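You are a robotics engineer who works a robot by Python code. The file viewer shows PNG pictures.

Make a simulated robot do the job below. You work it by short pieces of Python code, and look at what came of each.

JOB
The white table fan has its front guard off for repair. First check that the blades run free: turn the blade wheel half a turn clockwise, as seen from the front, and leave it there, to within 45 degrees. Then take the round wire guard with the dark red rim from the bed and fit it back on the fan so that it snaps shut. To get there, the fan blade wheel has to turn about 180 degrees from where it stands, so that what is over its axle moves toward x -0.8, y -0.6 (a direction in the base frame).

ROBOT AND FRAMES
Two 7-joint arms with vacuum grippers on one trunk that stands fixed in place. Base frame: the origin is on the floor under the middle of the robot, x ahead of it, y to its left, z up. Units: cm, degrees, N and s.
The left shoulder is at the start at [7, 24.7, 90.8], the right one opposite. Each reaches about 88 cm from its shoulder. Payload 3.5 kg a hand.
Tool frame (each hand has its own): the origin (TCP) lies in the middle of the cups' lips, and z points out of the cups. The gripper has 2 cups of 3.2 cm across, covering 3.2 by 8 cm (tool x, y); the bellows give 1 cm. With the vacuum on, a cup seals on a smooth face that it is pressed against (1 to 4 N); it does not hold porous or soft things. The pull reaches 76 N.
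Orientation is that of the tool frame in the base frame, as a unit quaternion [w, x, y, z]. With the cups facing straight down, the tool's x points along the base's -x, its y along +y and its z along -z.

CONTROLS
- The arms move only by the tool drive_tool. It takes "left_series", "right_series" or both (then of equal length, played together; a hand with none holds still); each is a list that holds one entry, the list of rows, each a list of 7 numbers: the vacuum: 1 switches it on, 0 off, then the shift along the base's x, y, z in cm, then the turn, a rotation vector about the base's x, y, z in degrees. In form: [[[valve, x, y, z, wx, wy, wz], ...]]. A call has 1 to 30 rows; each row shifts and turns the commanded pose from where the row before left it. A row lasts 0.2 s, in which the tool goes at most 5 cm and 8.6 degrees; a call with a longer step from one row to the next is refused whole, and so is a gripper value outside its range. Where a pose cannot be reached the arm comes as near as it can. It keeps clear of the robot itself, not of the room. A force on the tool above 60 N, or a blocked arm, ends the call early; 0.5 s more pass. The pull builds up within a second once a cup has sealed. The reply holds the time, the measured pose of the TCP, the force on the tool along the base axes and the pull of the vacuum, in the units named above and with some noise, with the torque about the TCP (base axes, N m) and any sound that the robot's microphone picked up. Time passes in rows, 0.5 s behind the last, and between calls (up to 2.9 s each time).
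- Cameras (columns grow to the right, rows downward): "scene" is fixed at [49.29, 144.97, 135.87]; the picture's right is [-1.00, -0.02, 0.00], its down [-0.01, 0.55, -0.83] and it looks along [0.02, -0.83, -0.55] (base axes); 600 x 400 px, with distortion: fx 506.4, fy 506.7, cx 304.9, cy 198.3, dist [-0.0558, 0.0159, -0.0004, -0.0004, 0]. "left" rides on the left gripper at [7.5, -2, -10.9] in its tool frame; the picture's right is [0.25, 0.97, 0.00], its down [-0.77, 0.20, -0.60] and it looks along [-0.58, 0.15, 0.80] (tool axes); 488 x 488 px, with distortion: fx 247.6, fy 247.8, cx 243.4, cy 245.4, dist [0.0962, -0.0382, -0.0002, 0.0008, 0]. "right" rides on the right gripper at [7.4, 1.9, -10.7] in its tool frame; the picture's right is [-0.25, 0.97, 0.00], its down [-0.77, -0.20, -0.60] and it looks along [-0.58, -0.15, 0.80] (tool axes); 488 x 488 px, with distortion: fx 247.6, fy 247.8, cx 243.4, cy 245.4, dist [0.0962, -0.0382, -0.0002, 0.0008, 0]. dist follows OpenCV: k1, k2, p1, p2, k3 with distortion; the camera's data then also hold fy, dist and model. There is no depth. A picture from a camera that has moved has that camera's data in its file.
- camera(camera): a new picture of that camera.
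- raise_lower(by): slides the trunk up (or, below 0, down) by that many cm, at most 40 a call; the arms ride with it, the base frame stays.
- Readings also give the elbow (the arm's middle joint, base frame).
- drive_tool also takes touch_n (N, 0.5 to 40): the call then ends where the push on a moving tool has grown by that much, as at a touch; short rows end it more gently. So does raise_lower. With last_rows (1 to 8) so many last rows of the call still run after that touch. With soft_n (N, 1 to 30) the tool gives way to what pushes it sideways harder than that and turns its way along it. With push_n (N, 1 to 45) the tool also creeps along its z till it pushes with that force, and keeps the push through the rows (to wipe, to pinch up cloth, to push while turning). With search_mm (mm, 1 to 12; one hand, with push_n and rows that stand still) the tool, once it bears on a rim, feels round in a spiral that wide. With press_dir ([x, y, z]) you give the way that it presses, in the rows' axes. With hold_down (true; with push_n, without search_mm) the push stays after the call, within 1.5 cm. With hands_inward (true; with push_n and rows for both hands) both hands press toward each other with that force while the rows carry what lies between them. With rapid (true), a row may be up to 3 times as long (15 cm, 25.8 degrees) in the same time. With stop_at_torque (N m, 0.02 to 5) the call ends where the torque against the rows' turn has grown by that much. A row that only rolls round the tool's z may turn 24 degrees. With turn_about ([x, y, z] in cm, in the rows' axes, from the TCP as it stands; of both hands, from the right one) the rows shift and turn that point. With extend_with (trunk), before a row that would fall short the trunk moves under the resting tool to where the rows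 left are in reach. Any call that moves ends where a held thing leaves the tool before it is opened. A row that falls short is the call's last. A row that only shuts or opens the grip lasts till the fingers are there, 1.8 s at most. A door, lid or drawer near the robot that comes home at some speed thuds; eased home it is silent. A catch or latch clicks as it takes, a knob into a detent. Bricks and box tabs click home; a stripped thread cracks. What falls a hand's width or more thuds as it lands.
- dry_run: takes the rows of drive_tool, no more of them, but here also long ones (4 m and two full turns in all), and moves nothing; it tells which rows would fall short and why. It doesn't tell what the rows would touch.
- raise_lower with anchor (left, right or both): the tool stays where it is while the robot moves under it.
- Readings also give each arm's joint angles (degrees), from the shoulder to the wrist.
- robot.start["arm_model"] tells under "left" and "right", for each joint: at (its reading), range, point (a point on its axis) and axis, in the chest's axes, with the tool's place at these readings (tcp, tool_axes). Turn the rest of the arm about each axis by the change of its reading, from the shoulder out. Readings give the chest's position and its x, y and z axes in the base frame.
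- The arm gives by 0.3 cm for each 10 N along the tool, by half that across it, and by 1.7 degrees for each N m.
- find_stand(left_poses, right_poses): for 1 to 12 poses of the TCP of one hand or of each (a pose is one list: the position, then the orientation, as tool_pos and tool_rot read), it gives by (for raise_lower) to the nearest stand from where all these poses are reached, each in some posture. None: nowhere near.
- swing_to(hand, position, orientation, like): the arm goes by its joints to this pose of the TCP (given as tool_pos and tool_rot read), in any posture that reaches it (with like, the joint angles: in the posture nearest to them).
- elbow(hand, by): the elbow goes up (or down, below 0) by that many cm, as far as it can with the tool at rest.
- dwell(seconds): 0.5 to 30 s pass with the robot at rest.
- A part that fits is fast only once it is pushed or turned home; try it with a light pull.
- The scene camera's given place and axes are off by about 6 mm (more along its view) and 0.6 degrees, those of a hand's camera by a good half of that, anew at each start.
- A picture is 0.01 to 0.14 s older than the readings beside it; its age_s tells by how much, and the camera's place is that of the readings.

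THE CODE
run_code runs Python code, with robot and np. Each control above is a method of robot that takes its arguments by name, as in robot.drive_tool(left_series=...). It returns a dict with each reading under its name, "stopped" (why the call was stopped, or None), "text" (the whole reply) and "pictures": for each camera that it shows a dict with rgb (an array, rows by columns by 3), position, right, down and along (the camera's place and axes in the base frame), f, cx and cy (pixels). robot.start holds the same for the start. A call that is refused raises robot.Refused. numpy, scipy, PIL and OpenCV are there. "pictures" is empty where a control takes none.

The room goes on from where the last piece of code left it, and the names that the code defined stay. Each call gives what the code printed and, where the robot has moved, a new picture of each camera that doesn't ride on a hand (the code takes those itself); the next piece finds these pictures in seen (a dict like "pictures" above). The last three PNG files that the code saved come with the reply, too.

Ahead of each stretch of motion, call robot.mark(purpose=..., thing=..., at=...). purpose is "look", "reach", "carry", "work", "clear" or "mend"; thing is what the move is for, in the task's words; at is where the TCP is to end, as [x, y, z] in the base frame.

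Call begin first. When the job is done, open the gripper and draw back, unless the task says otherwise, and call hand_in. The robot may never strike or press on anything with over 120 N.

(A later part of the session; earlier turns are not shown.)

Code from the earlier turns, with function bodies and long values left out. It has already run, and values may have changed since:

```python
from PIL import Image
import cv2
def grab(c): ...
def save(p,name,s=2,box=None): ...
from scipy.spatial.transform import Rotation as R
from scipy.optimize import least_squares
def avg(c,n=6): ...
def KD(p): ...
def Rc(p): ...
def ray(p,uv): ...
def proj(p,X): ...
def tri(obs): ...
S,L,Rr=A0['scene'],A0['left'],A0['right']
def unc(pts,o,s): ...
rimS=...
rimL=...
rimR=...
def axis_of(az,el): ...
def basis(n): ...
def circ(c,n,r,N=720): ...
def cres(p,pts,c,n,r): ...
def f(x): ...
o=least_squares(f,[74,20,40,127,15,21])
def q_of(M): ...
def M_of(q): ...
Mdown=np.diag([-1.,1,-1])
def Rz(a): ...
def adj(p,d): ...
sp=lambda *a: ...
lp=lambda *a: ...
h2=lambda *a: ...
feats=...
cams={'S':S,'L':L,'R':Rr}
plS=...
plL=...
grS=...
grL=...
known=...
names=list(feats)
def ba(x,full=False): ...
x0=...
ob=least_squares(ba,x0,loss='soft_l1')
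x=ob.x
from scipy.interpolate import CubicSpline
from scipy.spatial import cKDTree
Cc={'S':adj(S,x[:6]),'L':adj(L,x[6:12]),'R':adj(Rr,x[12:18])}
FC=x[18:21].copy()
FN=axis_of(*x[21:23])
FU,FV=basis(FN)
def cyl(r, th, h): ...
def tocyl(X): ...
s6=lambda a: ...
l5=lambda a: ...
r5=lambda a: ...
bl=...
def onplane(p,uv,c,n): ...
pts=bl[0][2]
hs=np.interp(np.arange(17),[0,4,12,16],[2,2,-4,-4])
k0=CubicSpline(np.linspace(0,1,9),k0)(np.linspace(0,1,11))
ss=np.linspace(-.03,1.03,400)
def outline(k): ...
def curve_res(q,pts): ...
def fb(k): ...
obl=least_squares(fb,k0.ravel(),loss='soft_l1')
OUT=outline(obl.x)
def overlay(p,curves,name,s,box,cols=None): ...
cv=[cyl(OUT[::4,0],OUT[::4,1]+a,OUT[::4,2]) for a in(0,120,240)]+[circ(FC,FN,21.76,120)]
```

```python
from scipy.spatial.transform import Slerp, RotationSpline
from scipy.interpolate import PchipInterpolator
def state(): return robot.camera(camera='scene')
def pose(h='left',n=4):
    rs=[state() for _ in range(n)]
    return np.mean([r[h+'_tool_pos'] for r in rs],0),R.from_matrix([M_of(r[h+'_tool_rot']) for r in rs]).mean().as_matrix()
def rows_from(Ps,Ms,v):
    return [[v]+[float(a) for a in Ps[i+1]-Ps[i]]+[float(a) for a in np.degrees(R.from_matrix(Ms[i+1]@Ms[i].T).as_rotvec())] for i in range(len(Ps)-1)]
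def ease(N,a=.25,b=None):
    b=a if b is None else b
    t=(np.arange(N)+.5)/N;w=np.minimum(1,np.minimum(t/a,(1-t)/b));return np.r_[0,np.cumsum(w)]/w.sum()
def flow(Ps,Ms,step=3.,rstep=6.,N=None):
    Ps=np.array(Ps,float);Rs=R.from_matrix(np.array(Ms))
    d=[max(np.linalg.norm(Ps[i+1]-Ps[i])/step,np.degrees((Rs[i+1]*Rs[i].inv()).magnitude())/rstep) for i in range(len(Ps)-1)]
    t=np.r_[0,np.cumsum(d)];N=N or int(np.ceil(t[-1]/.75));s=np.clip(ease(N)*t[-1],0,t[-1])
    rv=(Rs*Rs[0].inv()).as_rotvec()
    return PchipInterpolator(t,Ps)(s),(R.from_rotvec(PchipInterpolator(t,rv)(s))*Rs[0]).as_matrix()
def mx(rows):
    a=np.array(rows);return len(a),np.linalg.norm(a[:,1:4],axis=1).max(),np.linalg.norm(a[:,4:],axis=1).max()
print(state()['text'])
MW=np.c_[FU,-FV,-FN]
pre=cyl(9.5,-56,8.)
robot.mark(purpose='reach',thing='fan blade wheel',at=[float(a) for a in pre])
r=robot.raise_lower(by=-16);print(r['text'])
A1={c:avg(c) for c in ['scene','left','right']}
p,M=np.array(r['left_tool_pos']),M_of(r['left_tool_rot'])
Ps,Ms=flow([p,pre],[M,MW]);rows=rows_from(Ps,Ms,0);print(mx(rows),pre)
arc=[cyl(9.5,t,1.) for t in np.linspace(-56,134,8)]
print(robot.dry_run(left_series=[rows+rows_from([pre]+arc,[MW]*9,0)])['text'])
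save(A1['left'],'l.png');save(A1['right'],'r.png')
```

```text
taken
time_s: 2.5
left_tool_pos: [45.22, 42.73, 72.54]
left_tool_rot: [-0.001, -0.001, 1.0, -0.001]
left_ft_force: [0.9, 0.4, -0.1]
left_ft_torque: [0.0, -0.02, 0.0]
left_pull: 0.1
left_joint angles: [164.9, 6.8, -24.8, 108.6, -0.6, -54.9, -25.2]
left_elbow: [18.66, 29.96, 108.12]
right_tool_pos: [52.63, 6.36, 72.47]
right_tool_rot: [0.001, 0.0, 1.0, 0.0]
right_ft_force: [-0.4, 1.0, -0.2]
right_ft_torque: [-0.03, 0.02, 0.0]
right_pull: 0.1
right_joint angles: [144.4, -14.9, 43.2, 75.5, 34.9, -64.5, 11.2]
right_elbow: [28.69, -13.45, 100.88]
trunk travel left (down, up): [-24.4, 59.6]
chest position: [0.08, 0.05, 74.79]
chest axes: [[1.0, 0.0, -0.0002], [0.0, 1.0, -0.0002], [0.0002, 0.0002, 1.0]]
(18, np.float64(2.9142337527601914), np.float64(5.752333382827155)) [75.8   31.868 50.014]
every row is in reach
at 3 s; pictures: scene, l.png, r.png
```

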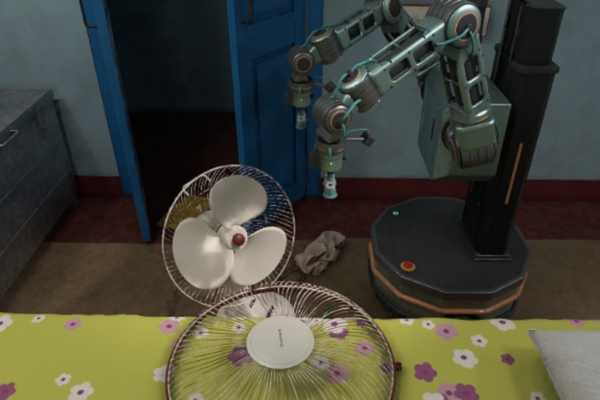

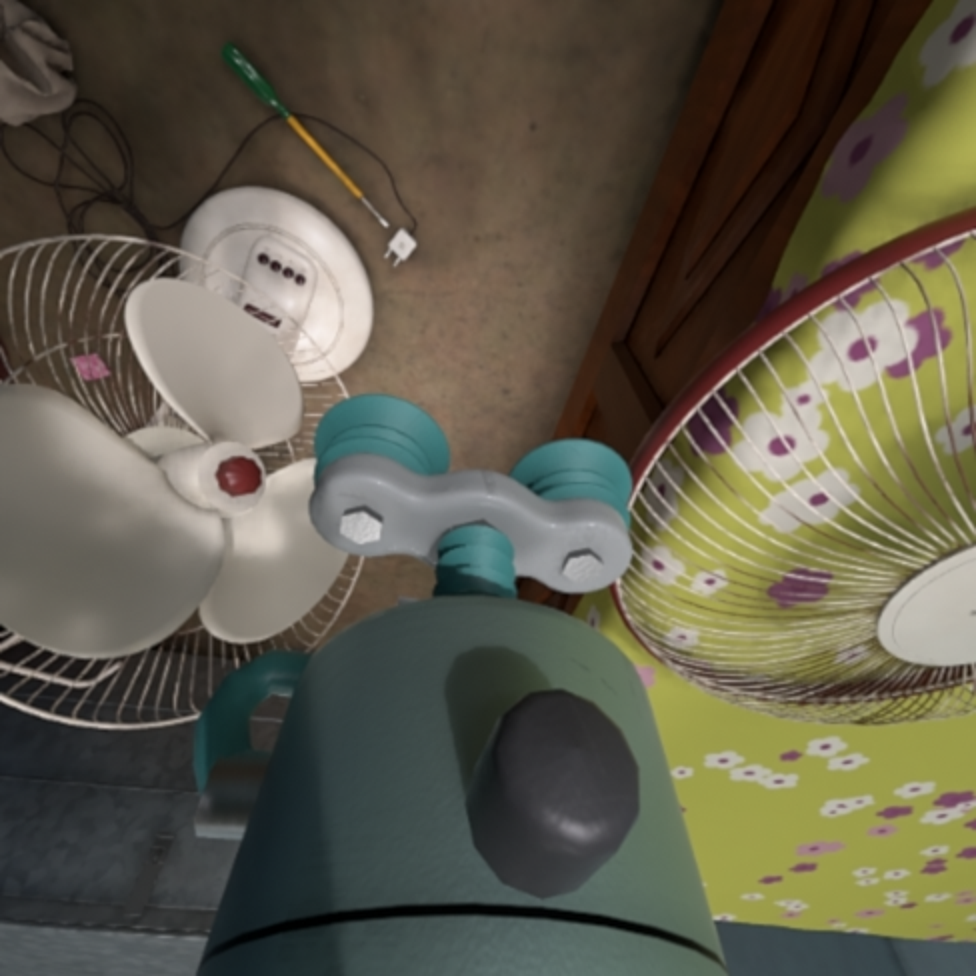

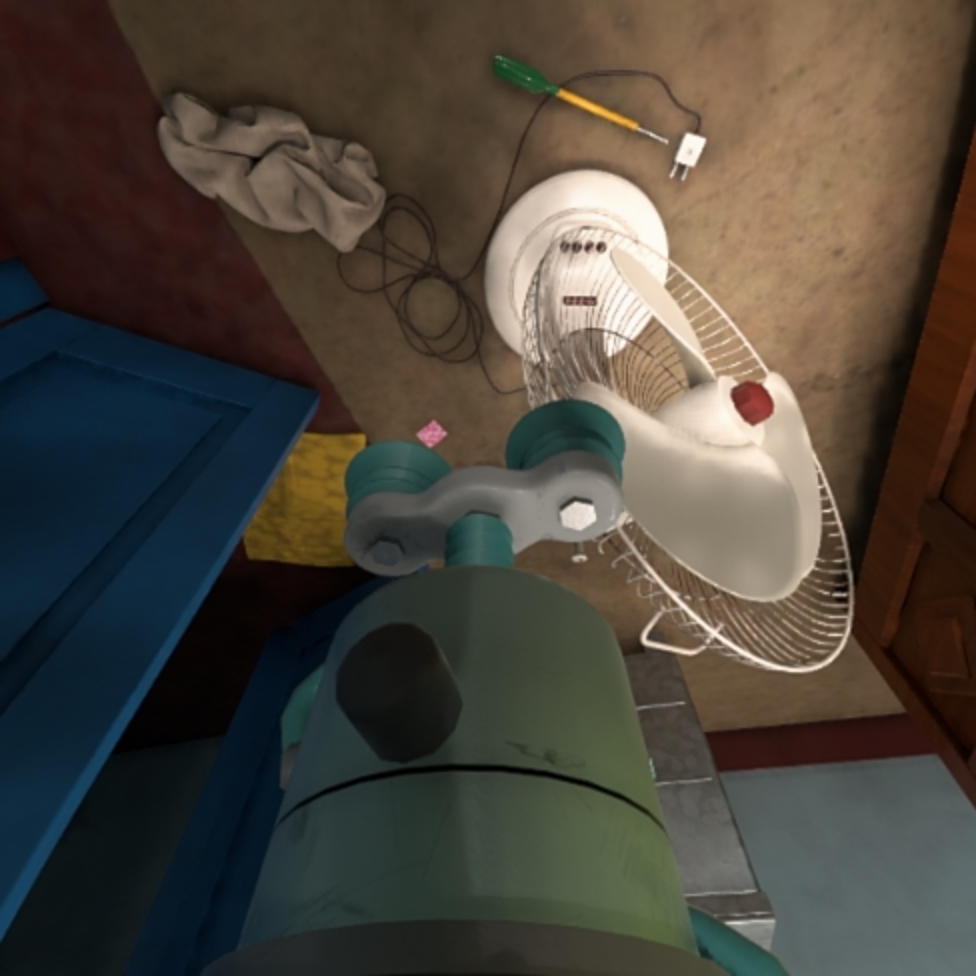

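```python
W=Ps-19*Ms[:,:,2];G=np.array([54.8,78.4,55.])
print(np.round(np.hypot(np.hypot(*(W-G)[:,:2].T)-22.3,(W-G)[:,2]),1), np.round(tocyl(Ps)[:,2],1))
r=robot.drive_tool(left_series=[rows]);print(r['text'])
A2={c:avg(c) for c in ['scene','left','right']};r2=r
overlay(adj(A2['left'],x[6:12]*0),cv,'l.png',2,(0,0,488,488));overlay(adj(A2['right'],x[12:18]),cv,'r.png',3.5,(230,80,488,360))
```

```text
[39.3 39.1 38.4 37.3 35.6 33.3 31.  28.6 26.  23.5 20.9 18.3 15.9 13.8 12.1 11.5 11.4 11.5 11.6] [40.9 40.7 39.9 38.5 36.6 34.2 31.8 29.3 26.9 24.5 22.  19.6 17.2 14.8 12.3 10.4  9.1  8.3  8. ]
time_s: 6.8
left_tool_pos: [75.79, 31.91, 49.83]
left_tool_rot: [0.18, -0.258, 0.778, -0.544]
left_ft_force: [-0.1, 0.1, -0.5]
left_ft_torque: [-0.01, 0.0, 0.01]
left_pull: 0.0
left_joint angles: [85.6, 39.2, 46.2, 47.3, -34.7, -38.5, 18.6]
left_elbow: [35.78, 45.74, 70.22]
right_tool_pos: [52.62, 6.37, 72.42]
right_tool_rot: [0.001, 0.0, 1.0, 0.0]
right_ft_force: [0.0, -0.7, -0.4]
right_ft_torque: [0.01, 0.01, -0.01]
right_pull: 0.0
right_joint angles: [144.4, -14.9, 43.2, 75.6, 34.9, -64.4, 11.2]
right_elbow: [28.69, -13.45, 100.88]
left joints allow a turn about the tool's z of: [230.0, -250.0]
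trunk travel left (down, up): [-24.4, 59.6]
chest position: [0.08, 0.06, 74.78]
chest axes: [[1.0, 0.0, -0.0002], [0.0, 1.0, -0.0003], [0.0002, 0.0003, 1.0]]
at 7 s; pictures: scene, l.png, r.png
```

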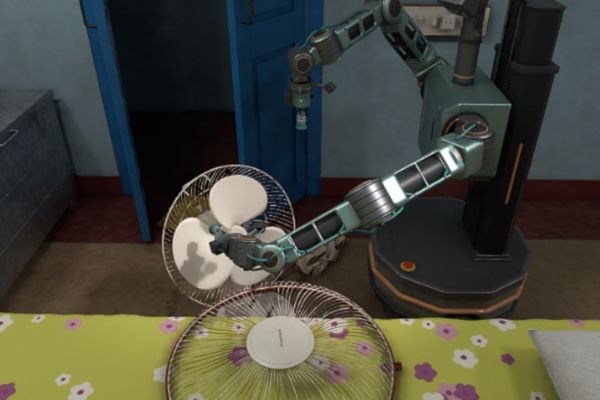

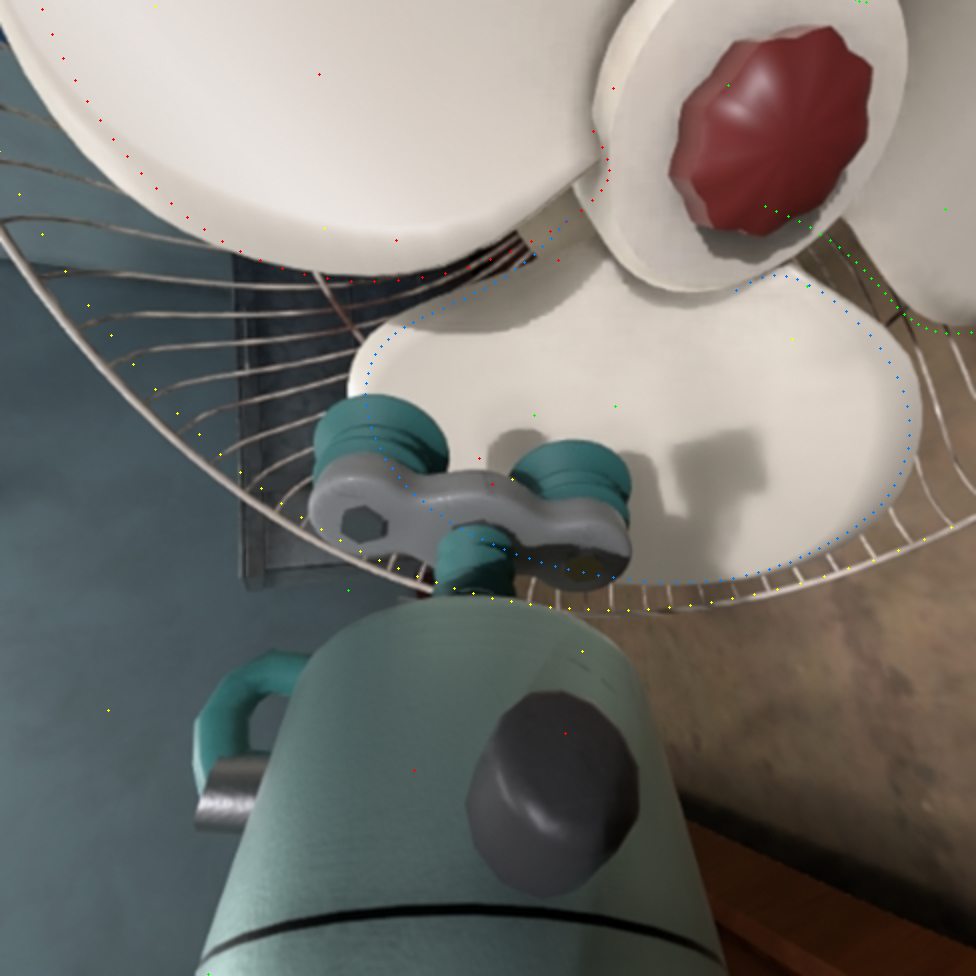

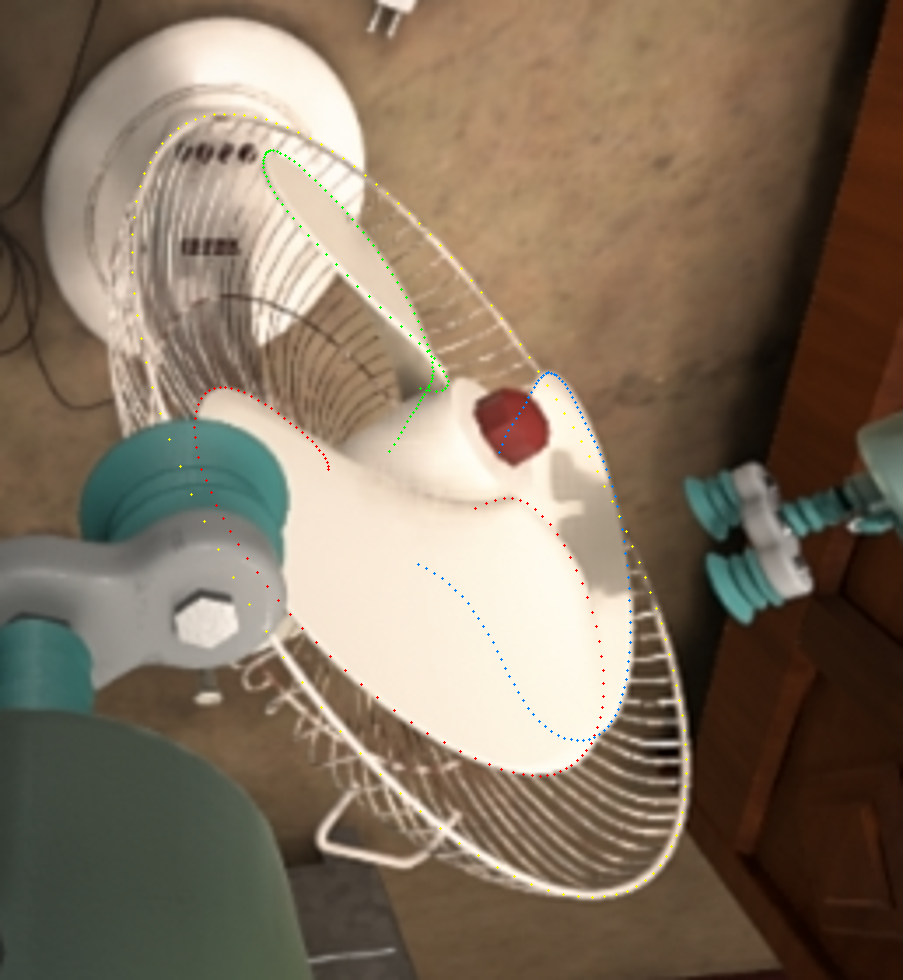

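```python
save(A1['right'],'c.png',6,(160,185,325,300));save(A1['left'],'l.png',4,(0,100,220,375));save(A1['right'],'r.png',4.5,(245,105,440,345))
```

```text
at 7 s; pictures: c.png, l.png, r.png
```

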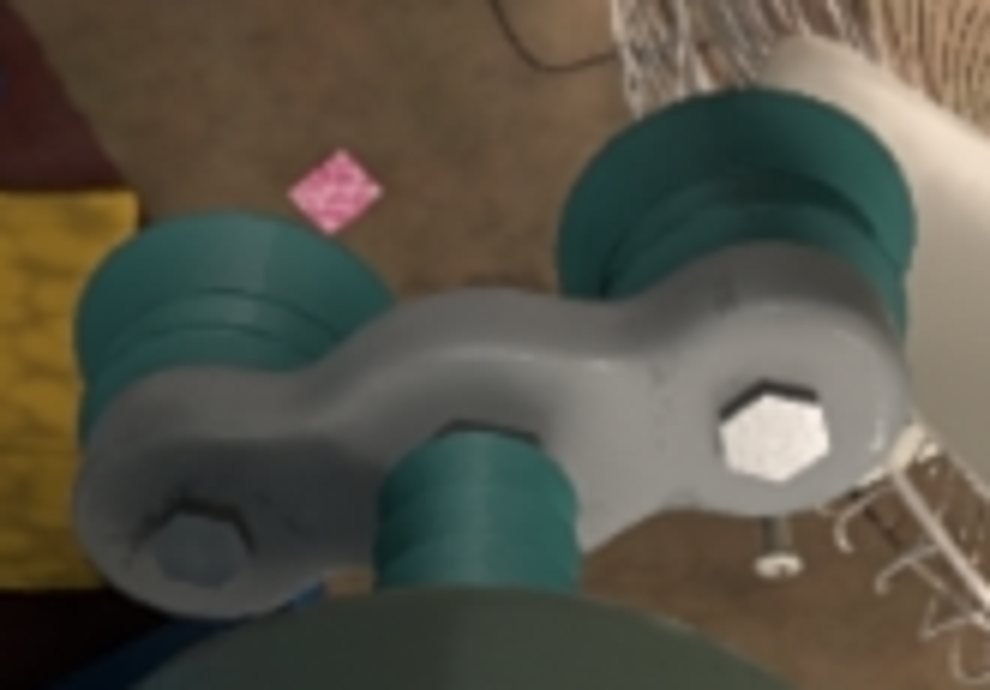

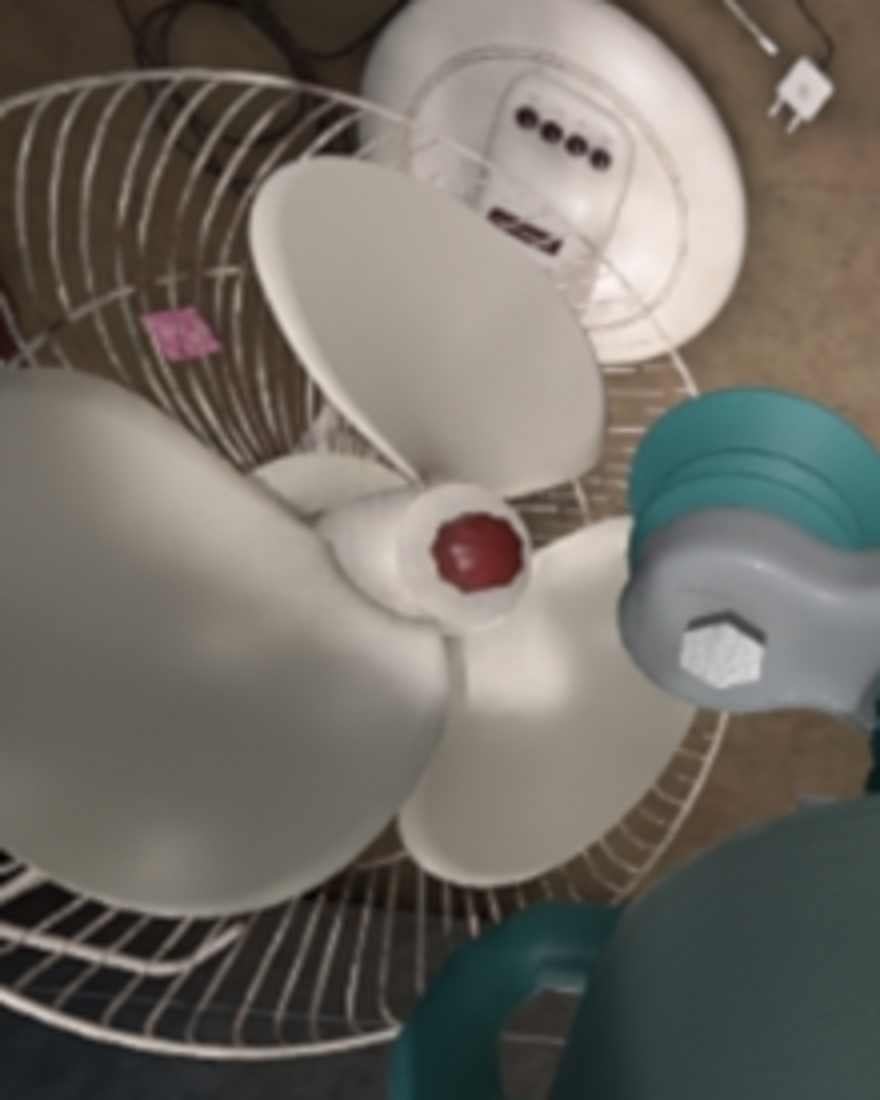

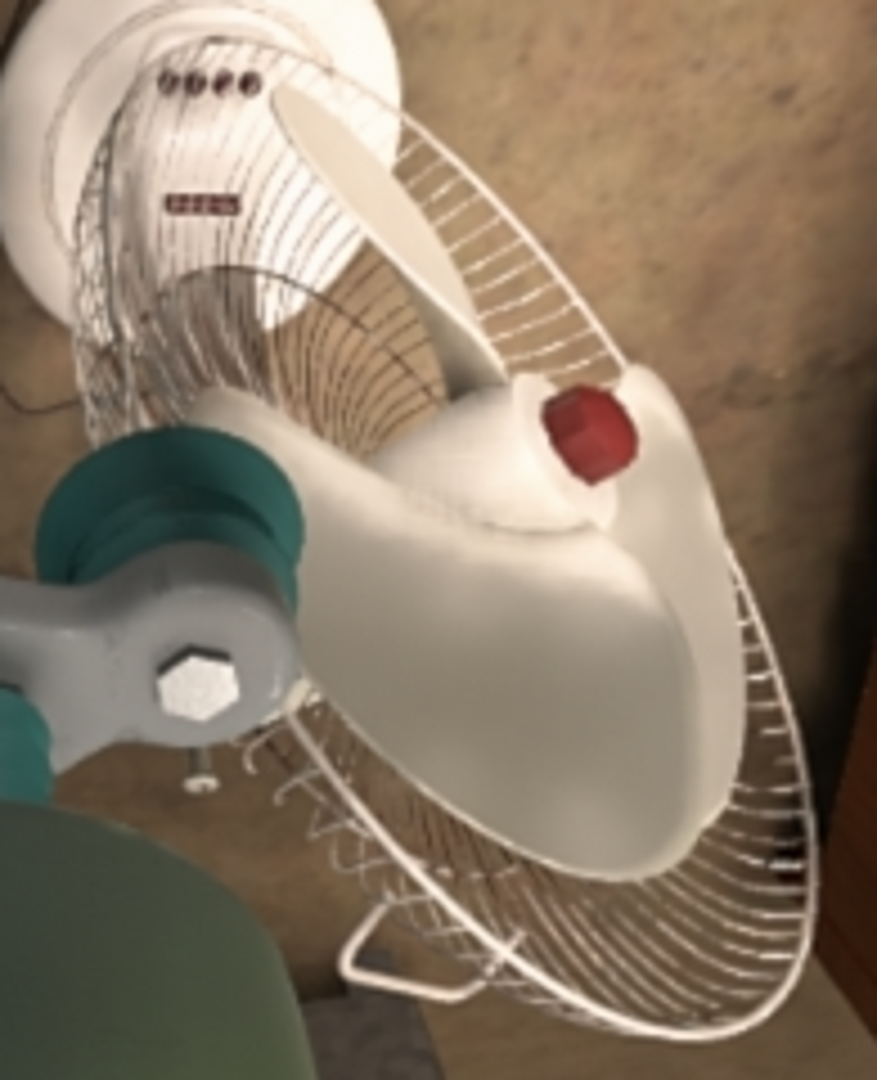

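```python
from scipy.ndimage import map_coordinates, gaussian_filter
def adjc(p,d):
    q=dict(p);M0=Rc(p);M=R.from_rotvec(np.radians(d[3:])).as_matrix()@M0
    q['right'],q['down'],q['along']=M;q['position']=p['position']+d[:3]@M0;return q
V={'S0':S,'L0':L,'R0':Rr,'L1':A1['left'],'R1':A1['right'],'L2':A2['left'],'R2':A2['right']}
l1=lambda a:unc(a,(0,100),4);r1=lambda a:unc(a,(245,105),4.5);hh=lambda a:unc(a,(0,0),2)
RIM={'S0':rimS,'L0':rimL,'R0':rimR,
'L1':l1([(20,100),(100,80),(200,74),(290,86),(350,102),(685,375),(718,735),(690,795),(640,875),(380,1040),(270,1053),(150,1042),(30,1004)]),
'R1':r1([(420,132),(490,197),(560,277),(612,350),(745,590),(785,700),(810,830),(807,940),(770,1013),(700,1035),(610,1015),(510,955),(420,873),(330,772)]),
'L2':hh([(10,242),(70,327),(140,403),(210,468),(280,519),(400,579),(600,613),(700,606),(800,586),(900,553),(960,526)])}
F={k:{c+'0':uv for c,uv in v.items()} for k,v in feats.items()}
F['cap'].update(L1=l1((478,551)),R1=r1((590,434)),L2=hh((767,135)))
F['plug'].update(L1=l1((804,90)),R1=hh((690,150)));F['btn'].update(L1=l1((563,138)),R1=r1((209,83)))
F['sd1'].update(L1=hh((288,117)),R1=hh((557,92)));F['sd2'].update(L1=hh((361,196)),R1=hh((637,127)))
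F['f1'].update(L1=hh((862,349)));F['f5'].update(L1=hh((710,582)));F['f6'].update(L1=hh((682,637)))
F['pink']={'R0':hh((438,397)),'R1':unc((336,191),(160,185),6),'L1':l1((182,334))}
def tcpM(r,h): return np.array(r[h+'_tool_pos']),M_of(r[h+'_tool_rot'])
cl=lambda a:unc(a,(150,185),6);cr=lambda a:unc(a,(160,185),6)
CUP=[('L2',tcpM(r2,'left'),-1,cl([(45,210),(70,140),(130,92),(220,72),(310,88),(390,135),(440,205),(452,270)])),
('L2',tcpM(r2,'left'),1,cl([(637,305),(680,255),(750,217),(830,206),(910,222),(970,270),(994,335)])),
('R2',tcpM(r2,'right'),-1,cr([(76,335),(92,275),(150,226),(230,212),(310,230),(375,275)])),
('R2',tcpM(r2,'right'),1,cr([(557,260),(578,185),(640,122),(740,89),(830,102),(895,155),(915,225)]))]
def snap_ridge(p,pts,c,n,r,w=2.):
    g=np.asarray(p['rgb'],float).mean(2);q=proj(p,circ(c,n,r));i=cKDTree(q).query(pts)[1]
    t=q[(i+1)%len(q)]-q[i-1];t/=np.linalg.norm(t,axis=1)[:,None];nn=np.c_[-t[:,1],t[:,0]];s=np.linspace(-w,w,41);out=[]
    for a,tt,b in zip(pts,t,nn):
        pr=np.mean([map_coordinates(g,(a+k*tt+s[:,None]*b)[:,::-1].T,order=3,mode='nearest') for k in(-1.5,0,1.5)],0);j=pr.argmax()
        out.append(a+s[j]*b if 0<j<40 else a)
    return np.array(out)
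def cres(p,pts,c,n,r):
    X=circ(c,n,r);Y=(X-p['position'])@Rc(p).T;ok=Y[:,2]>0.6*np.hypot(Y[:,0],Y[:,1])
    q=proj(p,X);qq=np.where(ok[:,None],q,1e5);i=cKDTree(qq).query(pts)[1]
    t=q[(i+1)%len(q)]-q[i-1];t/=np.linalg.norm(t,axis=1)[:,None];e=pts-q[i]
    return t[:,0]*e[:,1]-t[:,1]*e[:,0]
PLT={'S0':plS,'L0':plL,'L1':hh([(878,628),(890,598),(920,570),(960,550),(890,653),(930,665)])}
GR={'S0':grS,'L0':grL,'L1':hh([(950,237),(880,270),(800,320),(720,390),(660,465)])}
def unpack(x):
    d={'S':x[:6],'L':x[6:12],'R':x[12:18]};return {k:adjc(p,d[k[0]]) for k,p in V.items()}
def ba2(x,full=False):
    C=unpack(x);r={'pS':x[:6]/[.6,.6,1,.5,.5,.5],'pH':x[6:18]/.4}
    fan=x[18:24];pl=x[24:30];gr=x[30:32];cu=x[32:34];Xs=x[34:].reshape(-1,3);n=axis_of(*fan[3:5])
    for c,pts in RIM.items(): r['rim'+c]=cres(C[c],pts,fan[:3],n,fan[5])/.6
    m=np.array([pl[3],pl[4],1]);m/=np.linalg.norm(m)
    for c,pts in PLT.items(): r['pl'+c]=cres(C[c],pts,pl[:3],m,pl[5])/.7
    for c,pts in GR.items(): r['gr'+c]=cres(C[c],pts,pl[:3]-gr[0]*m,m,gr[1])/1.
    for k,X in zip(F,Xs):
        r[k]=np.concatenate([(proj(C[c],X)-uv)/(3 if (k,c)==('cap','L2') else .6) for c,uv in F[k].items()])
        if k=='pink': r['pz']=[(X[2]-.1)/.3]
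    for j,(c,X,uv) in enumerate(known): r['kn%d'%j]=(proj(C['S0'],X)-uv)/1.
    for j,(c,(P_,M_),s,pts) in enumerate(CUP): r['cup%d'%j]=cres(C[c],pts,P_+s*2.4*M_[:,1]+cu[0]*M_[:,2],M_[:,2],1.6+cu[1])/1.5
    r['cu']=cu/[.2,.05]
    return r if full else np.concatenate(list(r.values()))
def runba(x0):
    x0=np.r_[x0[:34],np.concatenate([tri([(V[c],uv) for c,uv in F[k].items()])[0] for k in F])]
    ob=least_squares(ba2,x0,loss='soft_l1');X=ob.x
    print(X[:18].reshape(3,6),X[18:24],X[24:34],dict(zip(F,X[34:].reshape(-1,3))),sep='\n')
    print({k:round(float(np.sqrt(np.mean(np.square(v)))),2) for k,v in ba2(X,True).items()})
    print(np.sqrt(np.diag(np.linalg.inv(ob.jac.T@ob.jac)))[18:32]);return X
XB=runba(np.r_[np.zeros(18),x[18:32],0,0])
C=unpack(XB);Cc={'S':C['S0'],'L':C['L0'],'R':C['R0'],'L1':C['L1'],'L2':C['L2'],'R1':C['R1']}
FC=XB[18:21].copy();FN=axis_of(*XB[21:23]);FU,FV=basis(FN);print('cap',tocyl(XB[34:37]))
bl+= [('L2',0,hh([(20,85),(70,150),(140,208),(230,252),(330,274),(420,270),(500,238),(560,195)])),
('L2',240,hh([(800,272),(870,315),(912,370),(920,430),(900,490),(840,545),(760,575),(680,584),(348,390),(360,345),(400,315),(480,286)])),
('L1',120,l1([(400,465),(320,385),(270,300),(250,220),(275,172),(330,156),(420,175),(520,245),(585,330),(606,410),(590,470)])),
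('L1',0,l1([(448,690),(425,770),(370,850),(290,900),(200,915),(100,900),(20,860),(30,367),(120,385),(200,440)]))]
obl=least_squares(fb,obl.x,loss='soft_l1');OUT=outline(obl.x);print(np.sqrt(np.mean(obl.fun**2)));print(OUT[10::20])
print(tocyl(r2['left_tool_pos']))
```

```text
[[-0.044 -0.899  0.769 -0.232 -0.264 -0.044]
 [ 0.199  0.06   0.477  0.191 -0.029 -0.427]
 [ 0.242  0.319 -1.028 -0.265  0.189 -0.13 ]]
[ 72.691  22.922  42.714 126.437  19.618  21.676]
[54.877 78.662 61.021 -0.007 -0.002  6.445  6.295 21.731 -0.212  0.013]
{'cap': array([70.565, 25.568, 43.989]), 'f1': array([44.008, 66.451, 52.765]), 'f2': array([38.039, 73.333, 52.966]), 'f3': array([43.92 , 79.544, 52.883]), 'f4': array([47.194, 77.017, 52.717]), 'f5': array([64.812, 68.075, 52.969]), 'f6': array([72.768, 69.586, 52.697]), 'txt': array([54.935, 78.692, 61.846]), 'plug': array([56.704, 33.377,  1.36 ]), 'sd1': array([46.158, 17.36 ,  0.869]), 'sd2': array([52.401, 26.907,  0.274]), 'btn': array([63.367, 17.603,  5.638]), 'pink': array([ 89.578, -14.545,   0.024])}
{'pS': 0.75, 'pH': 0.98, 'rimS0': 0.64, 'rimL0': 0.62, 'rimR0': 0.97, 'rimL1': 1.19, 'rimR1': 0.58, 'rimL2': 0.61, 'plS0': 0.48, 'plL0': 1.41, 'plL1': 0.7, 'grS0': 1.11, 'grL0': 0.48, 'grL1': 2.24, 'cap': 0.62, 'f1': 0.29, 'f2': 0.1, 'f3': 0.05, 'f4': 0.14, 'f5': 0.62, 'f6': 0.72, 'txt': 0.1, 'plug': 0.34, 'sd1': 0.26, 'sd2': 0.34, 'btn': 0.46, 'pink': 0.41, 'pz': 0.25, 'kn0': 0.43, 'kn1': 0.2, 'cup0': 0.33, 'cup1': 0.31, 'cup2': 0.33, 'cup3': 0.36, 'cu': 0.77}
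[0.136 0.066 0.123 0.173 0.156 0.057 0.142 0.159 0.156 0.006 0.005 0.04  0.109 0.09 ]
cap [ 0.152 65.504  3.623]
0.7116644743421783
[[  3.054 -15.61    1.617]
 [  4.955 -28.428   3.158]
 [  7.667 -32.123   3.6  ]
 [ 10.707 -29.787   3.391]
 [ 13.595 -24.512   2.979]
 [ 15.912 -18.485   2.628]
 [ 17.405 -11.705   2.163]
 [ 18.102  -3.808   1.505]
 [ 18.487   5.625   0.856]
 [ 18.784  16.448   0.278]
 [ 18.836  27.789  -0.367]
 [ 18.62   38.799  -1.044]
 [ 18.235  48.787  -1.558]
 [ 17.47   58.144  -1.917]
 [ 15.951  67.605  -2.244]
 [ 13.793  74.518  -2.44 ]
 [ 11.348  75.479  -2.358]
 [  8.961  72.564  -2.227]
 [  6.972  69.81   -2.409]
 [  5.721  71.259  -3.266]]
[  9.235 -58.002   7.467]
at 7 s; pictures: none, as the robot has not moved
```

```python
MW=np.c_[FU,-FV,-FN]
def brief(r,h='left'):
    print('t',r['time_s'],'stop',r['stopped'],'pos',r[h+'_tool_pos'],'cyl',tocyl(r[h+'_tool_pos']),'F',r[h+'_ft_force'],'T',r[h+'_ft_torque'],'pull',r[h+'_pull'],'q',r[h+'_joint angles'])
    for l in r['text'].split('\n'):
        if not l.startswith(('left_','right_','chest','trunk','time')): print('   ',l)
fl=lambda a:[float(b) for b in a]
p,M=tcpM(r2,'left');ent=cyl(9.5,-56,1.)
robot.mark(purpose='reach',thing='fan blade wheel',at=fl(ent))
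Ps,Ms=flow([p,ent],[M,MW],N=7)
r=robot.drive_tool(left_series=[rows_from(Ps,Ms,0)]);brief(r)
if r['stopped'] is None and np.linalg.norm(r['left_ft_force'])<2.5:
    th=-56+187*ease(30,.25,.45);Ps=cyl(9.5,th,1.)
    robot.mark(purpose='work',thing='fan blade wheel',at=fl(Ps[-1]))
    r=robot.drive_tool(left_series=[rows_from(Ps,[MW]*31,0)]);brief(r)
r3=r;A3={c:avg(c) for c in ['scene','left','right']}
def cam(p,k): return adjc(p,XB[{'S':slice(0,6),'L':slice(6,12),'R':slice(12,18)}[k]])
def wheel(a0): return [cyl(OUT[::4,0],OUT[::4,1]+a+a0,OUT[::4,2]) for a in(0,120,240)]+[circ(FC,FN,21.7,120)]
overlay(cam(A3['scene'],'S'),wheel(180),'s.png',5,(150,155,310,325));overlay(cam(A3['left'],'L'),wheel(180),'l.png',2,(0,0,488,488));overlay(cam(A3['right'],'R'),wheel(180),'r.png',3.5,(230,80,488,360))
```

```text
t 8.4 stop None pos [79.6, 26.89, 48.17] cyl [  9.608 -55.473   0.973] F [0.8, -0.8, 0.2] T [-0.01, 0.0, -0.02] pull 0.0 q [77.8, 28.5, 54.4, 31.3, -32.0, -42.7, 19.4]
    left joints allow a turn about the tool's z of: [200.0, -230.0]
t 14.5 stop None pos [65.04, 21.2, 37.36] cyl [  9.422 130.375   1.178] F [0.0, -0.3, -0.2] T [-0.02, -0.01, 0.01] pull 0.0 q [81.0, 37.8, 35.9, 73.7, -41.1, -11.6, 3.2]
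    left joints allow a turn about the tool's z of: [210.0, -230.0]
at 15 s; pictures: scene, s.png, l.png, r.png
```

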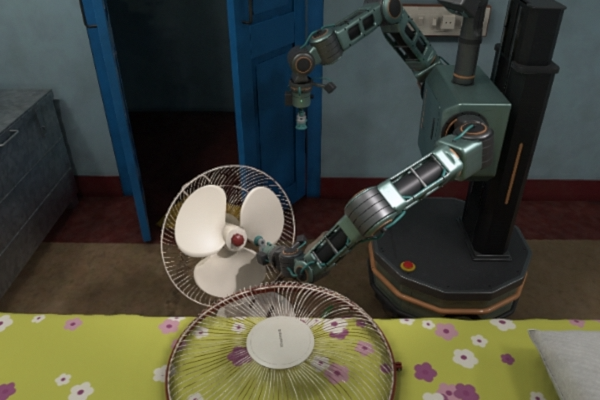

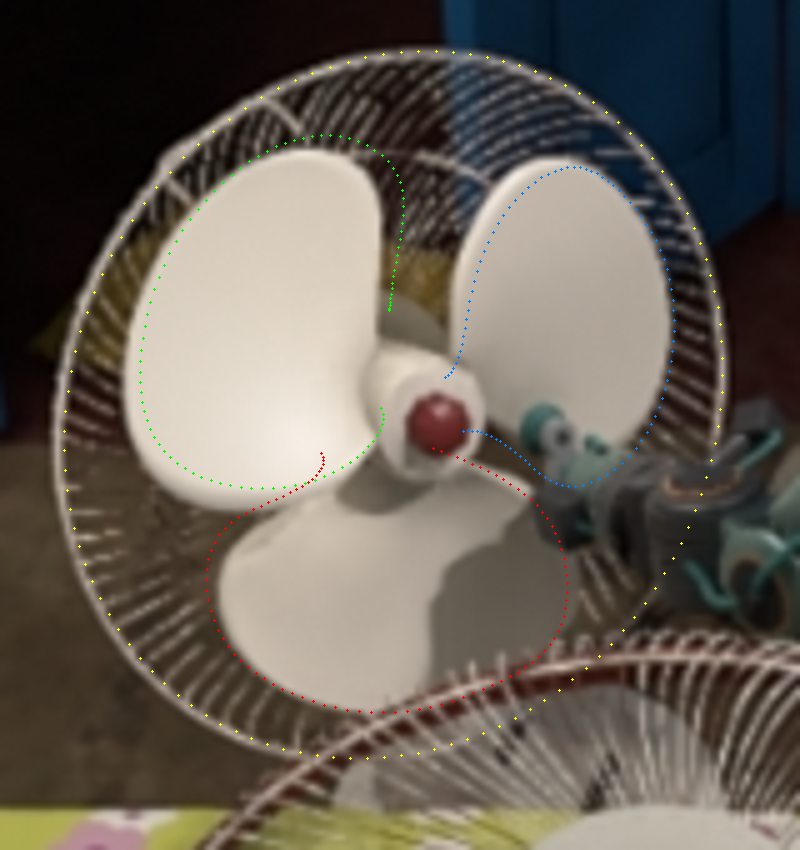

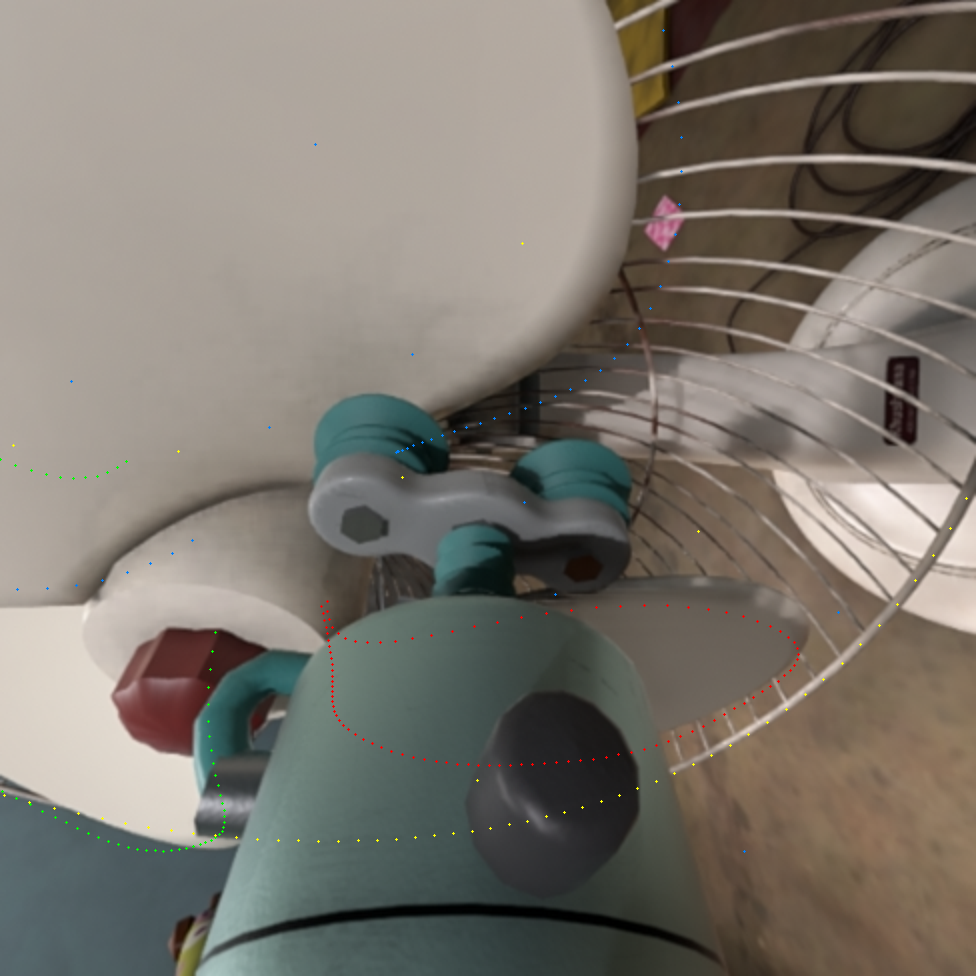

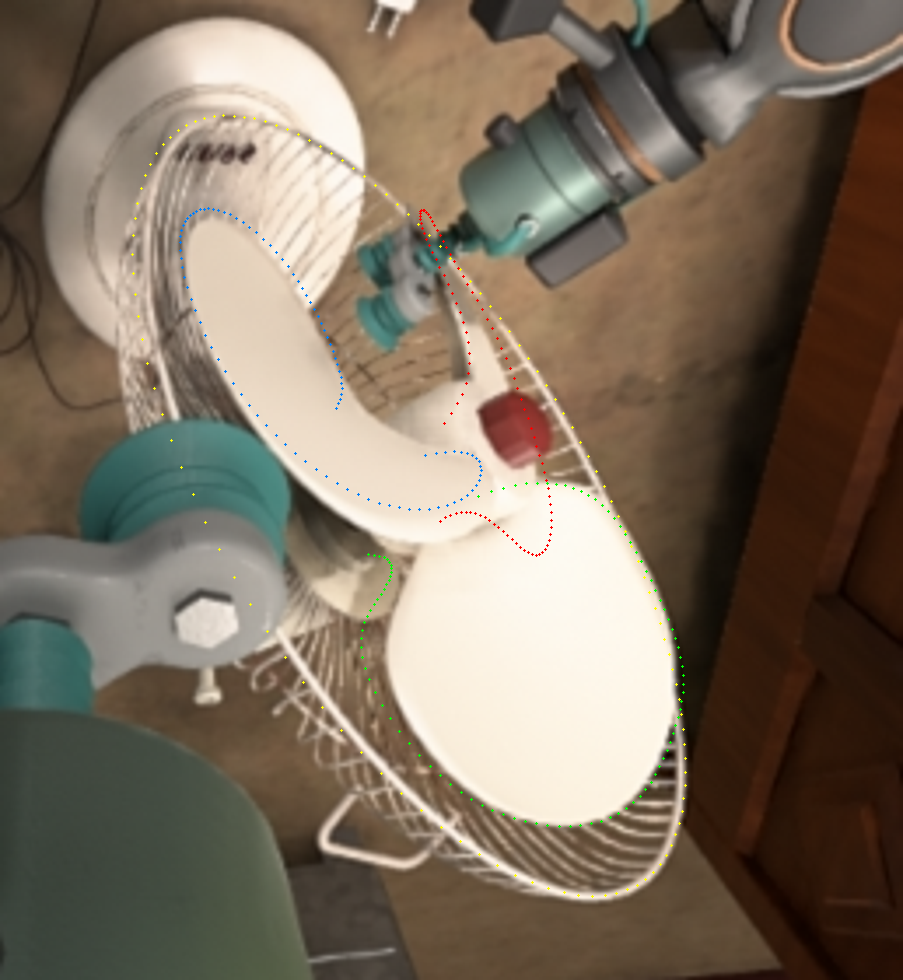

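```python
def ana(a,b):
    a=np.asarray(a['rgb'],float).mean(2);b=np.asarray(b['rgb'],float).mean(2);return np.dstack([a,b,b])
save(ana(A2['right'],A3['right']),'r.png',4,(230,80,450,350));save(ana(S,A3['scene']),'s.png',5,(150,155,310,325))
print(A2['right']['position'],A3['right']['position'],A2['right']['along'],A3['right']['along'])
```

```text
[45.32  8.26 83.09] [45.31  8.26 83.09] [ 0.584 -0.153 -0.797] [ 0.584 -0.152 -0.797]
at 15 s; pictures: r.png, s.png
```

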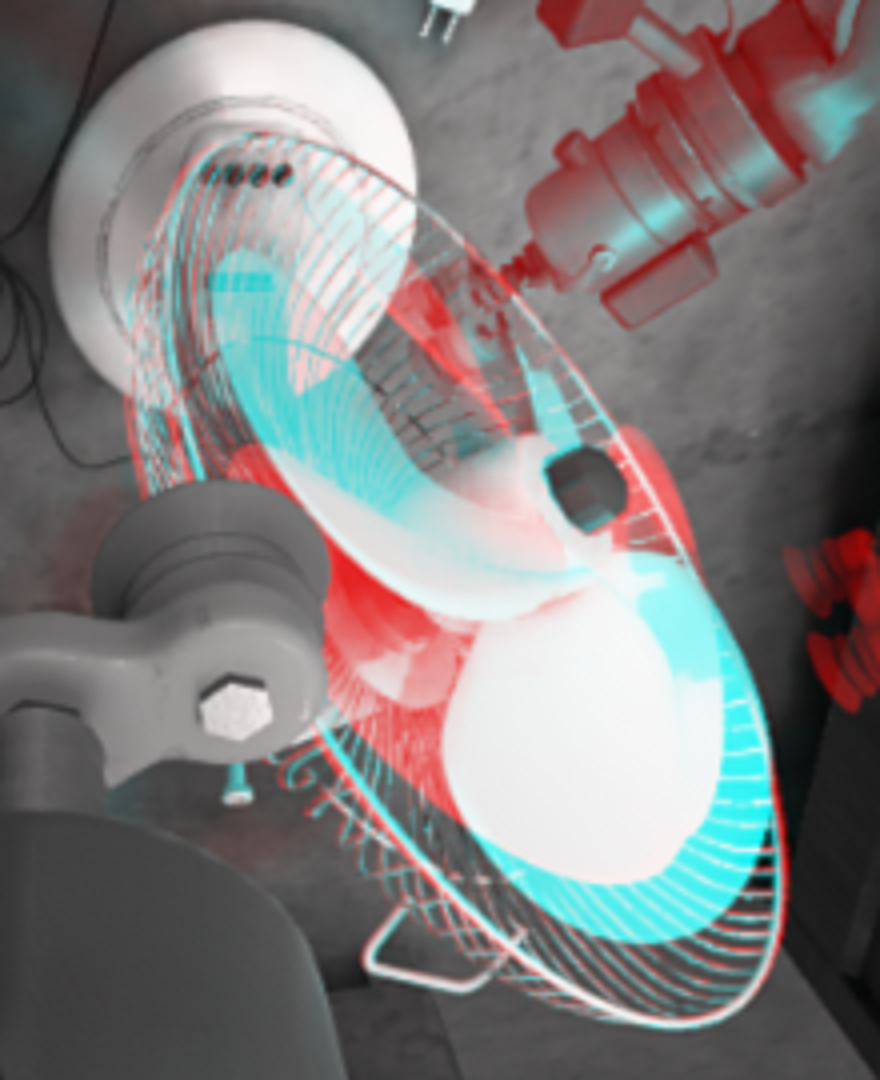

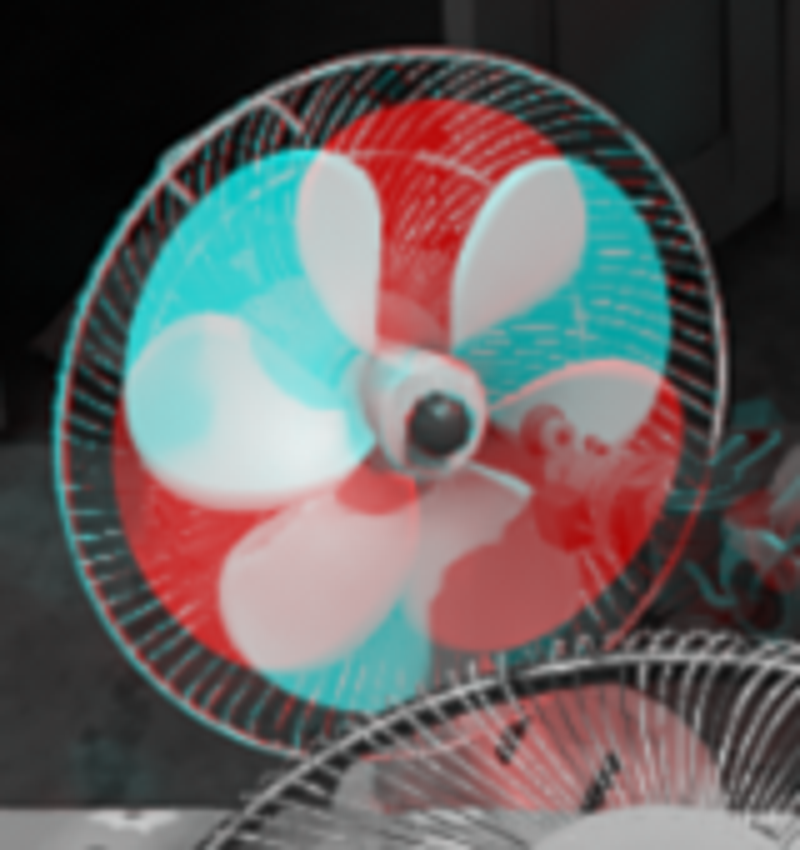

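```python
C=unpack(XB)
ringS=sp((402,290),(420,340),(470,372),(520,380),(580,368),(625,335),(640,290));ringL=lp((508,815),(520,770),(560,712),(640,660),(730,645),(800,660))
zz=np.array([0,0,1.])
o=least_squares(lambda y:np.r_[cres(C['S0'],ringS,y[:3],zz,y[3]),cres(C['L0'],ringL,y[:3],zz,y[3])],[54.9,78.7,61.5,5.7]);print(o.x,o.fun)
PL=np.array([54.9,78.67,61.6]);SH=np.array([7.07,24.72,74.8]);dirn=PL-SH;dirn[2]=0;print(np.linalg.norm(dirn));dirn/=np.linalg.norm(dirn);azg=np.degrees(np.arctan2(dirn[1],dirn[0]))
def grasp(off,lean): return PL-off*dirn, Rz(azg)@R.from_euler('y',-lean,degrees=True).as_matrix()@Mdown
p,M=tcpM(r3,'left')
def slerp(A,B,t): return Slerp([0,1],R.from_matrix([A,B]))(t).as_matrix()
for off,lean in [(3,0),(2.5,3),(2.5,4),(2.5,5),(2.3,6.5),(2,8)]:
    g,MG=grasp(off,lean)
    wp=[p,cyl(9.5,127,8.),np.array([56,38,62.]),np.array([53,60,70.]),g+[0,0,5]-1.5*dirn,g-[0,0,.5]]
    wm=[M,M,slerp(M,MG,.5),slerp(M,MG,.9),MG,MG]
    print(off,lean,MG[:,2],robot.dry_run(left_series=[rows_from(wp,wm,0)])['text'])
save(L,'l.png',10,(378,192,472,266));save(S,'s.png',12,(242,310,320,375));save(A1['left'],'c.png',10,(425,260,488,345))
```

```text
[54.988 78.629 60.937  5.604] [ 0.228  0.052 -0.342 -0.245  0.25   0.817  0.298  0.169 -0.579  0.239  0.587 -0.676 -0.517]
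72.09931622421949
3 0 [ 0.  0. -1.] every row is in reach
2.5 3 [ 0.035  0.039 -0.999] every row is in reach
2.5 4 [ 0.046  0.052 -0.998] every row is in reach
2.5 5 [ 0.058  0.065 -0.996] every row is in reach
2.3 6.5 [ 0.075  0.085 -0.994] every row is in reach
2 8 [ 0.092  0.104 -0.99 ] every row is in reach
at 15 s; pictures: scene, l.png, s.png, c.png
```

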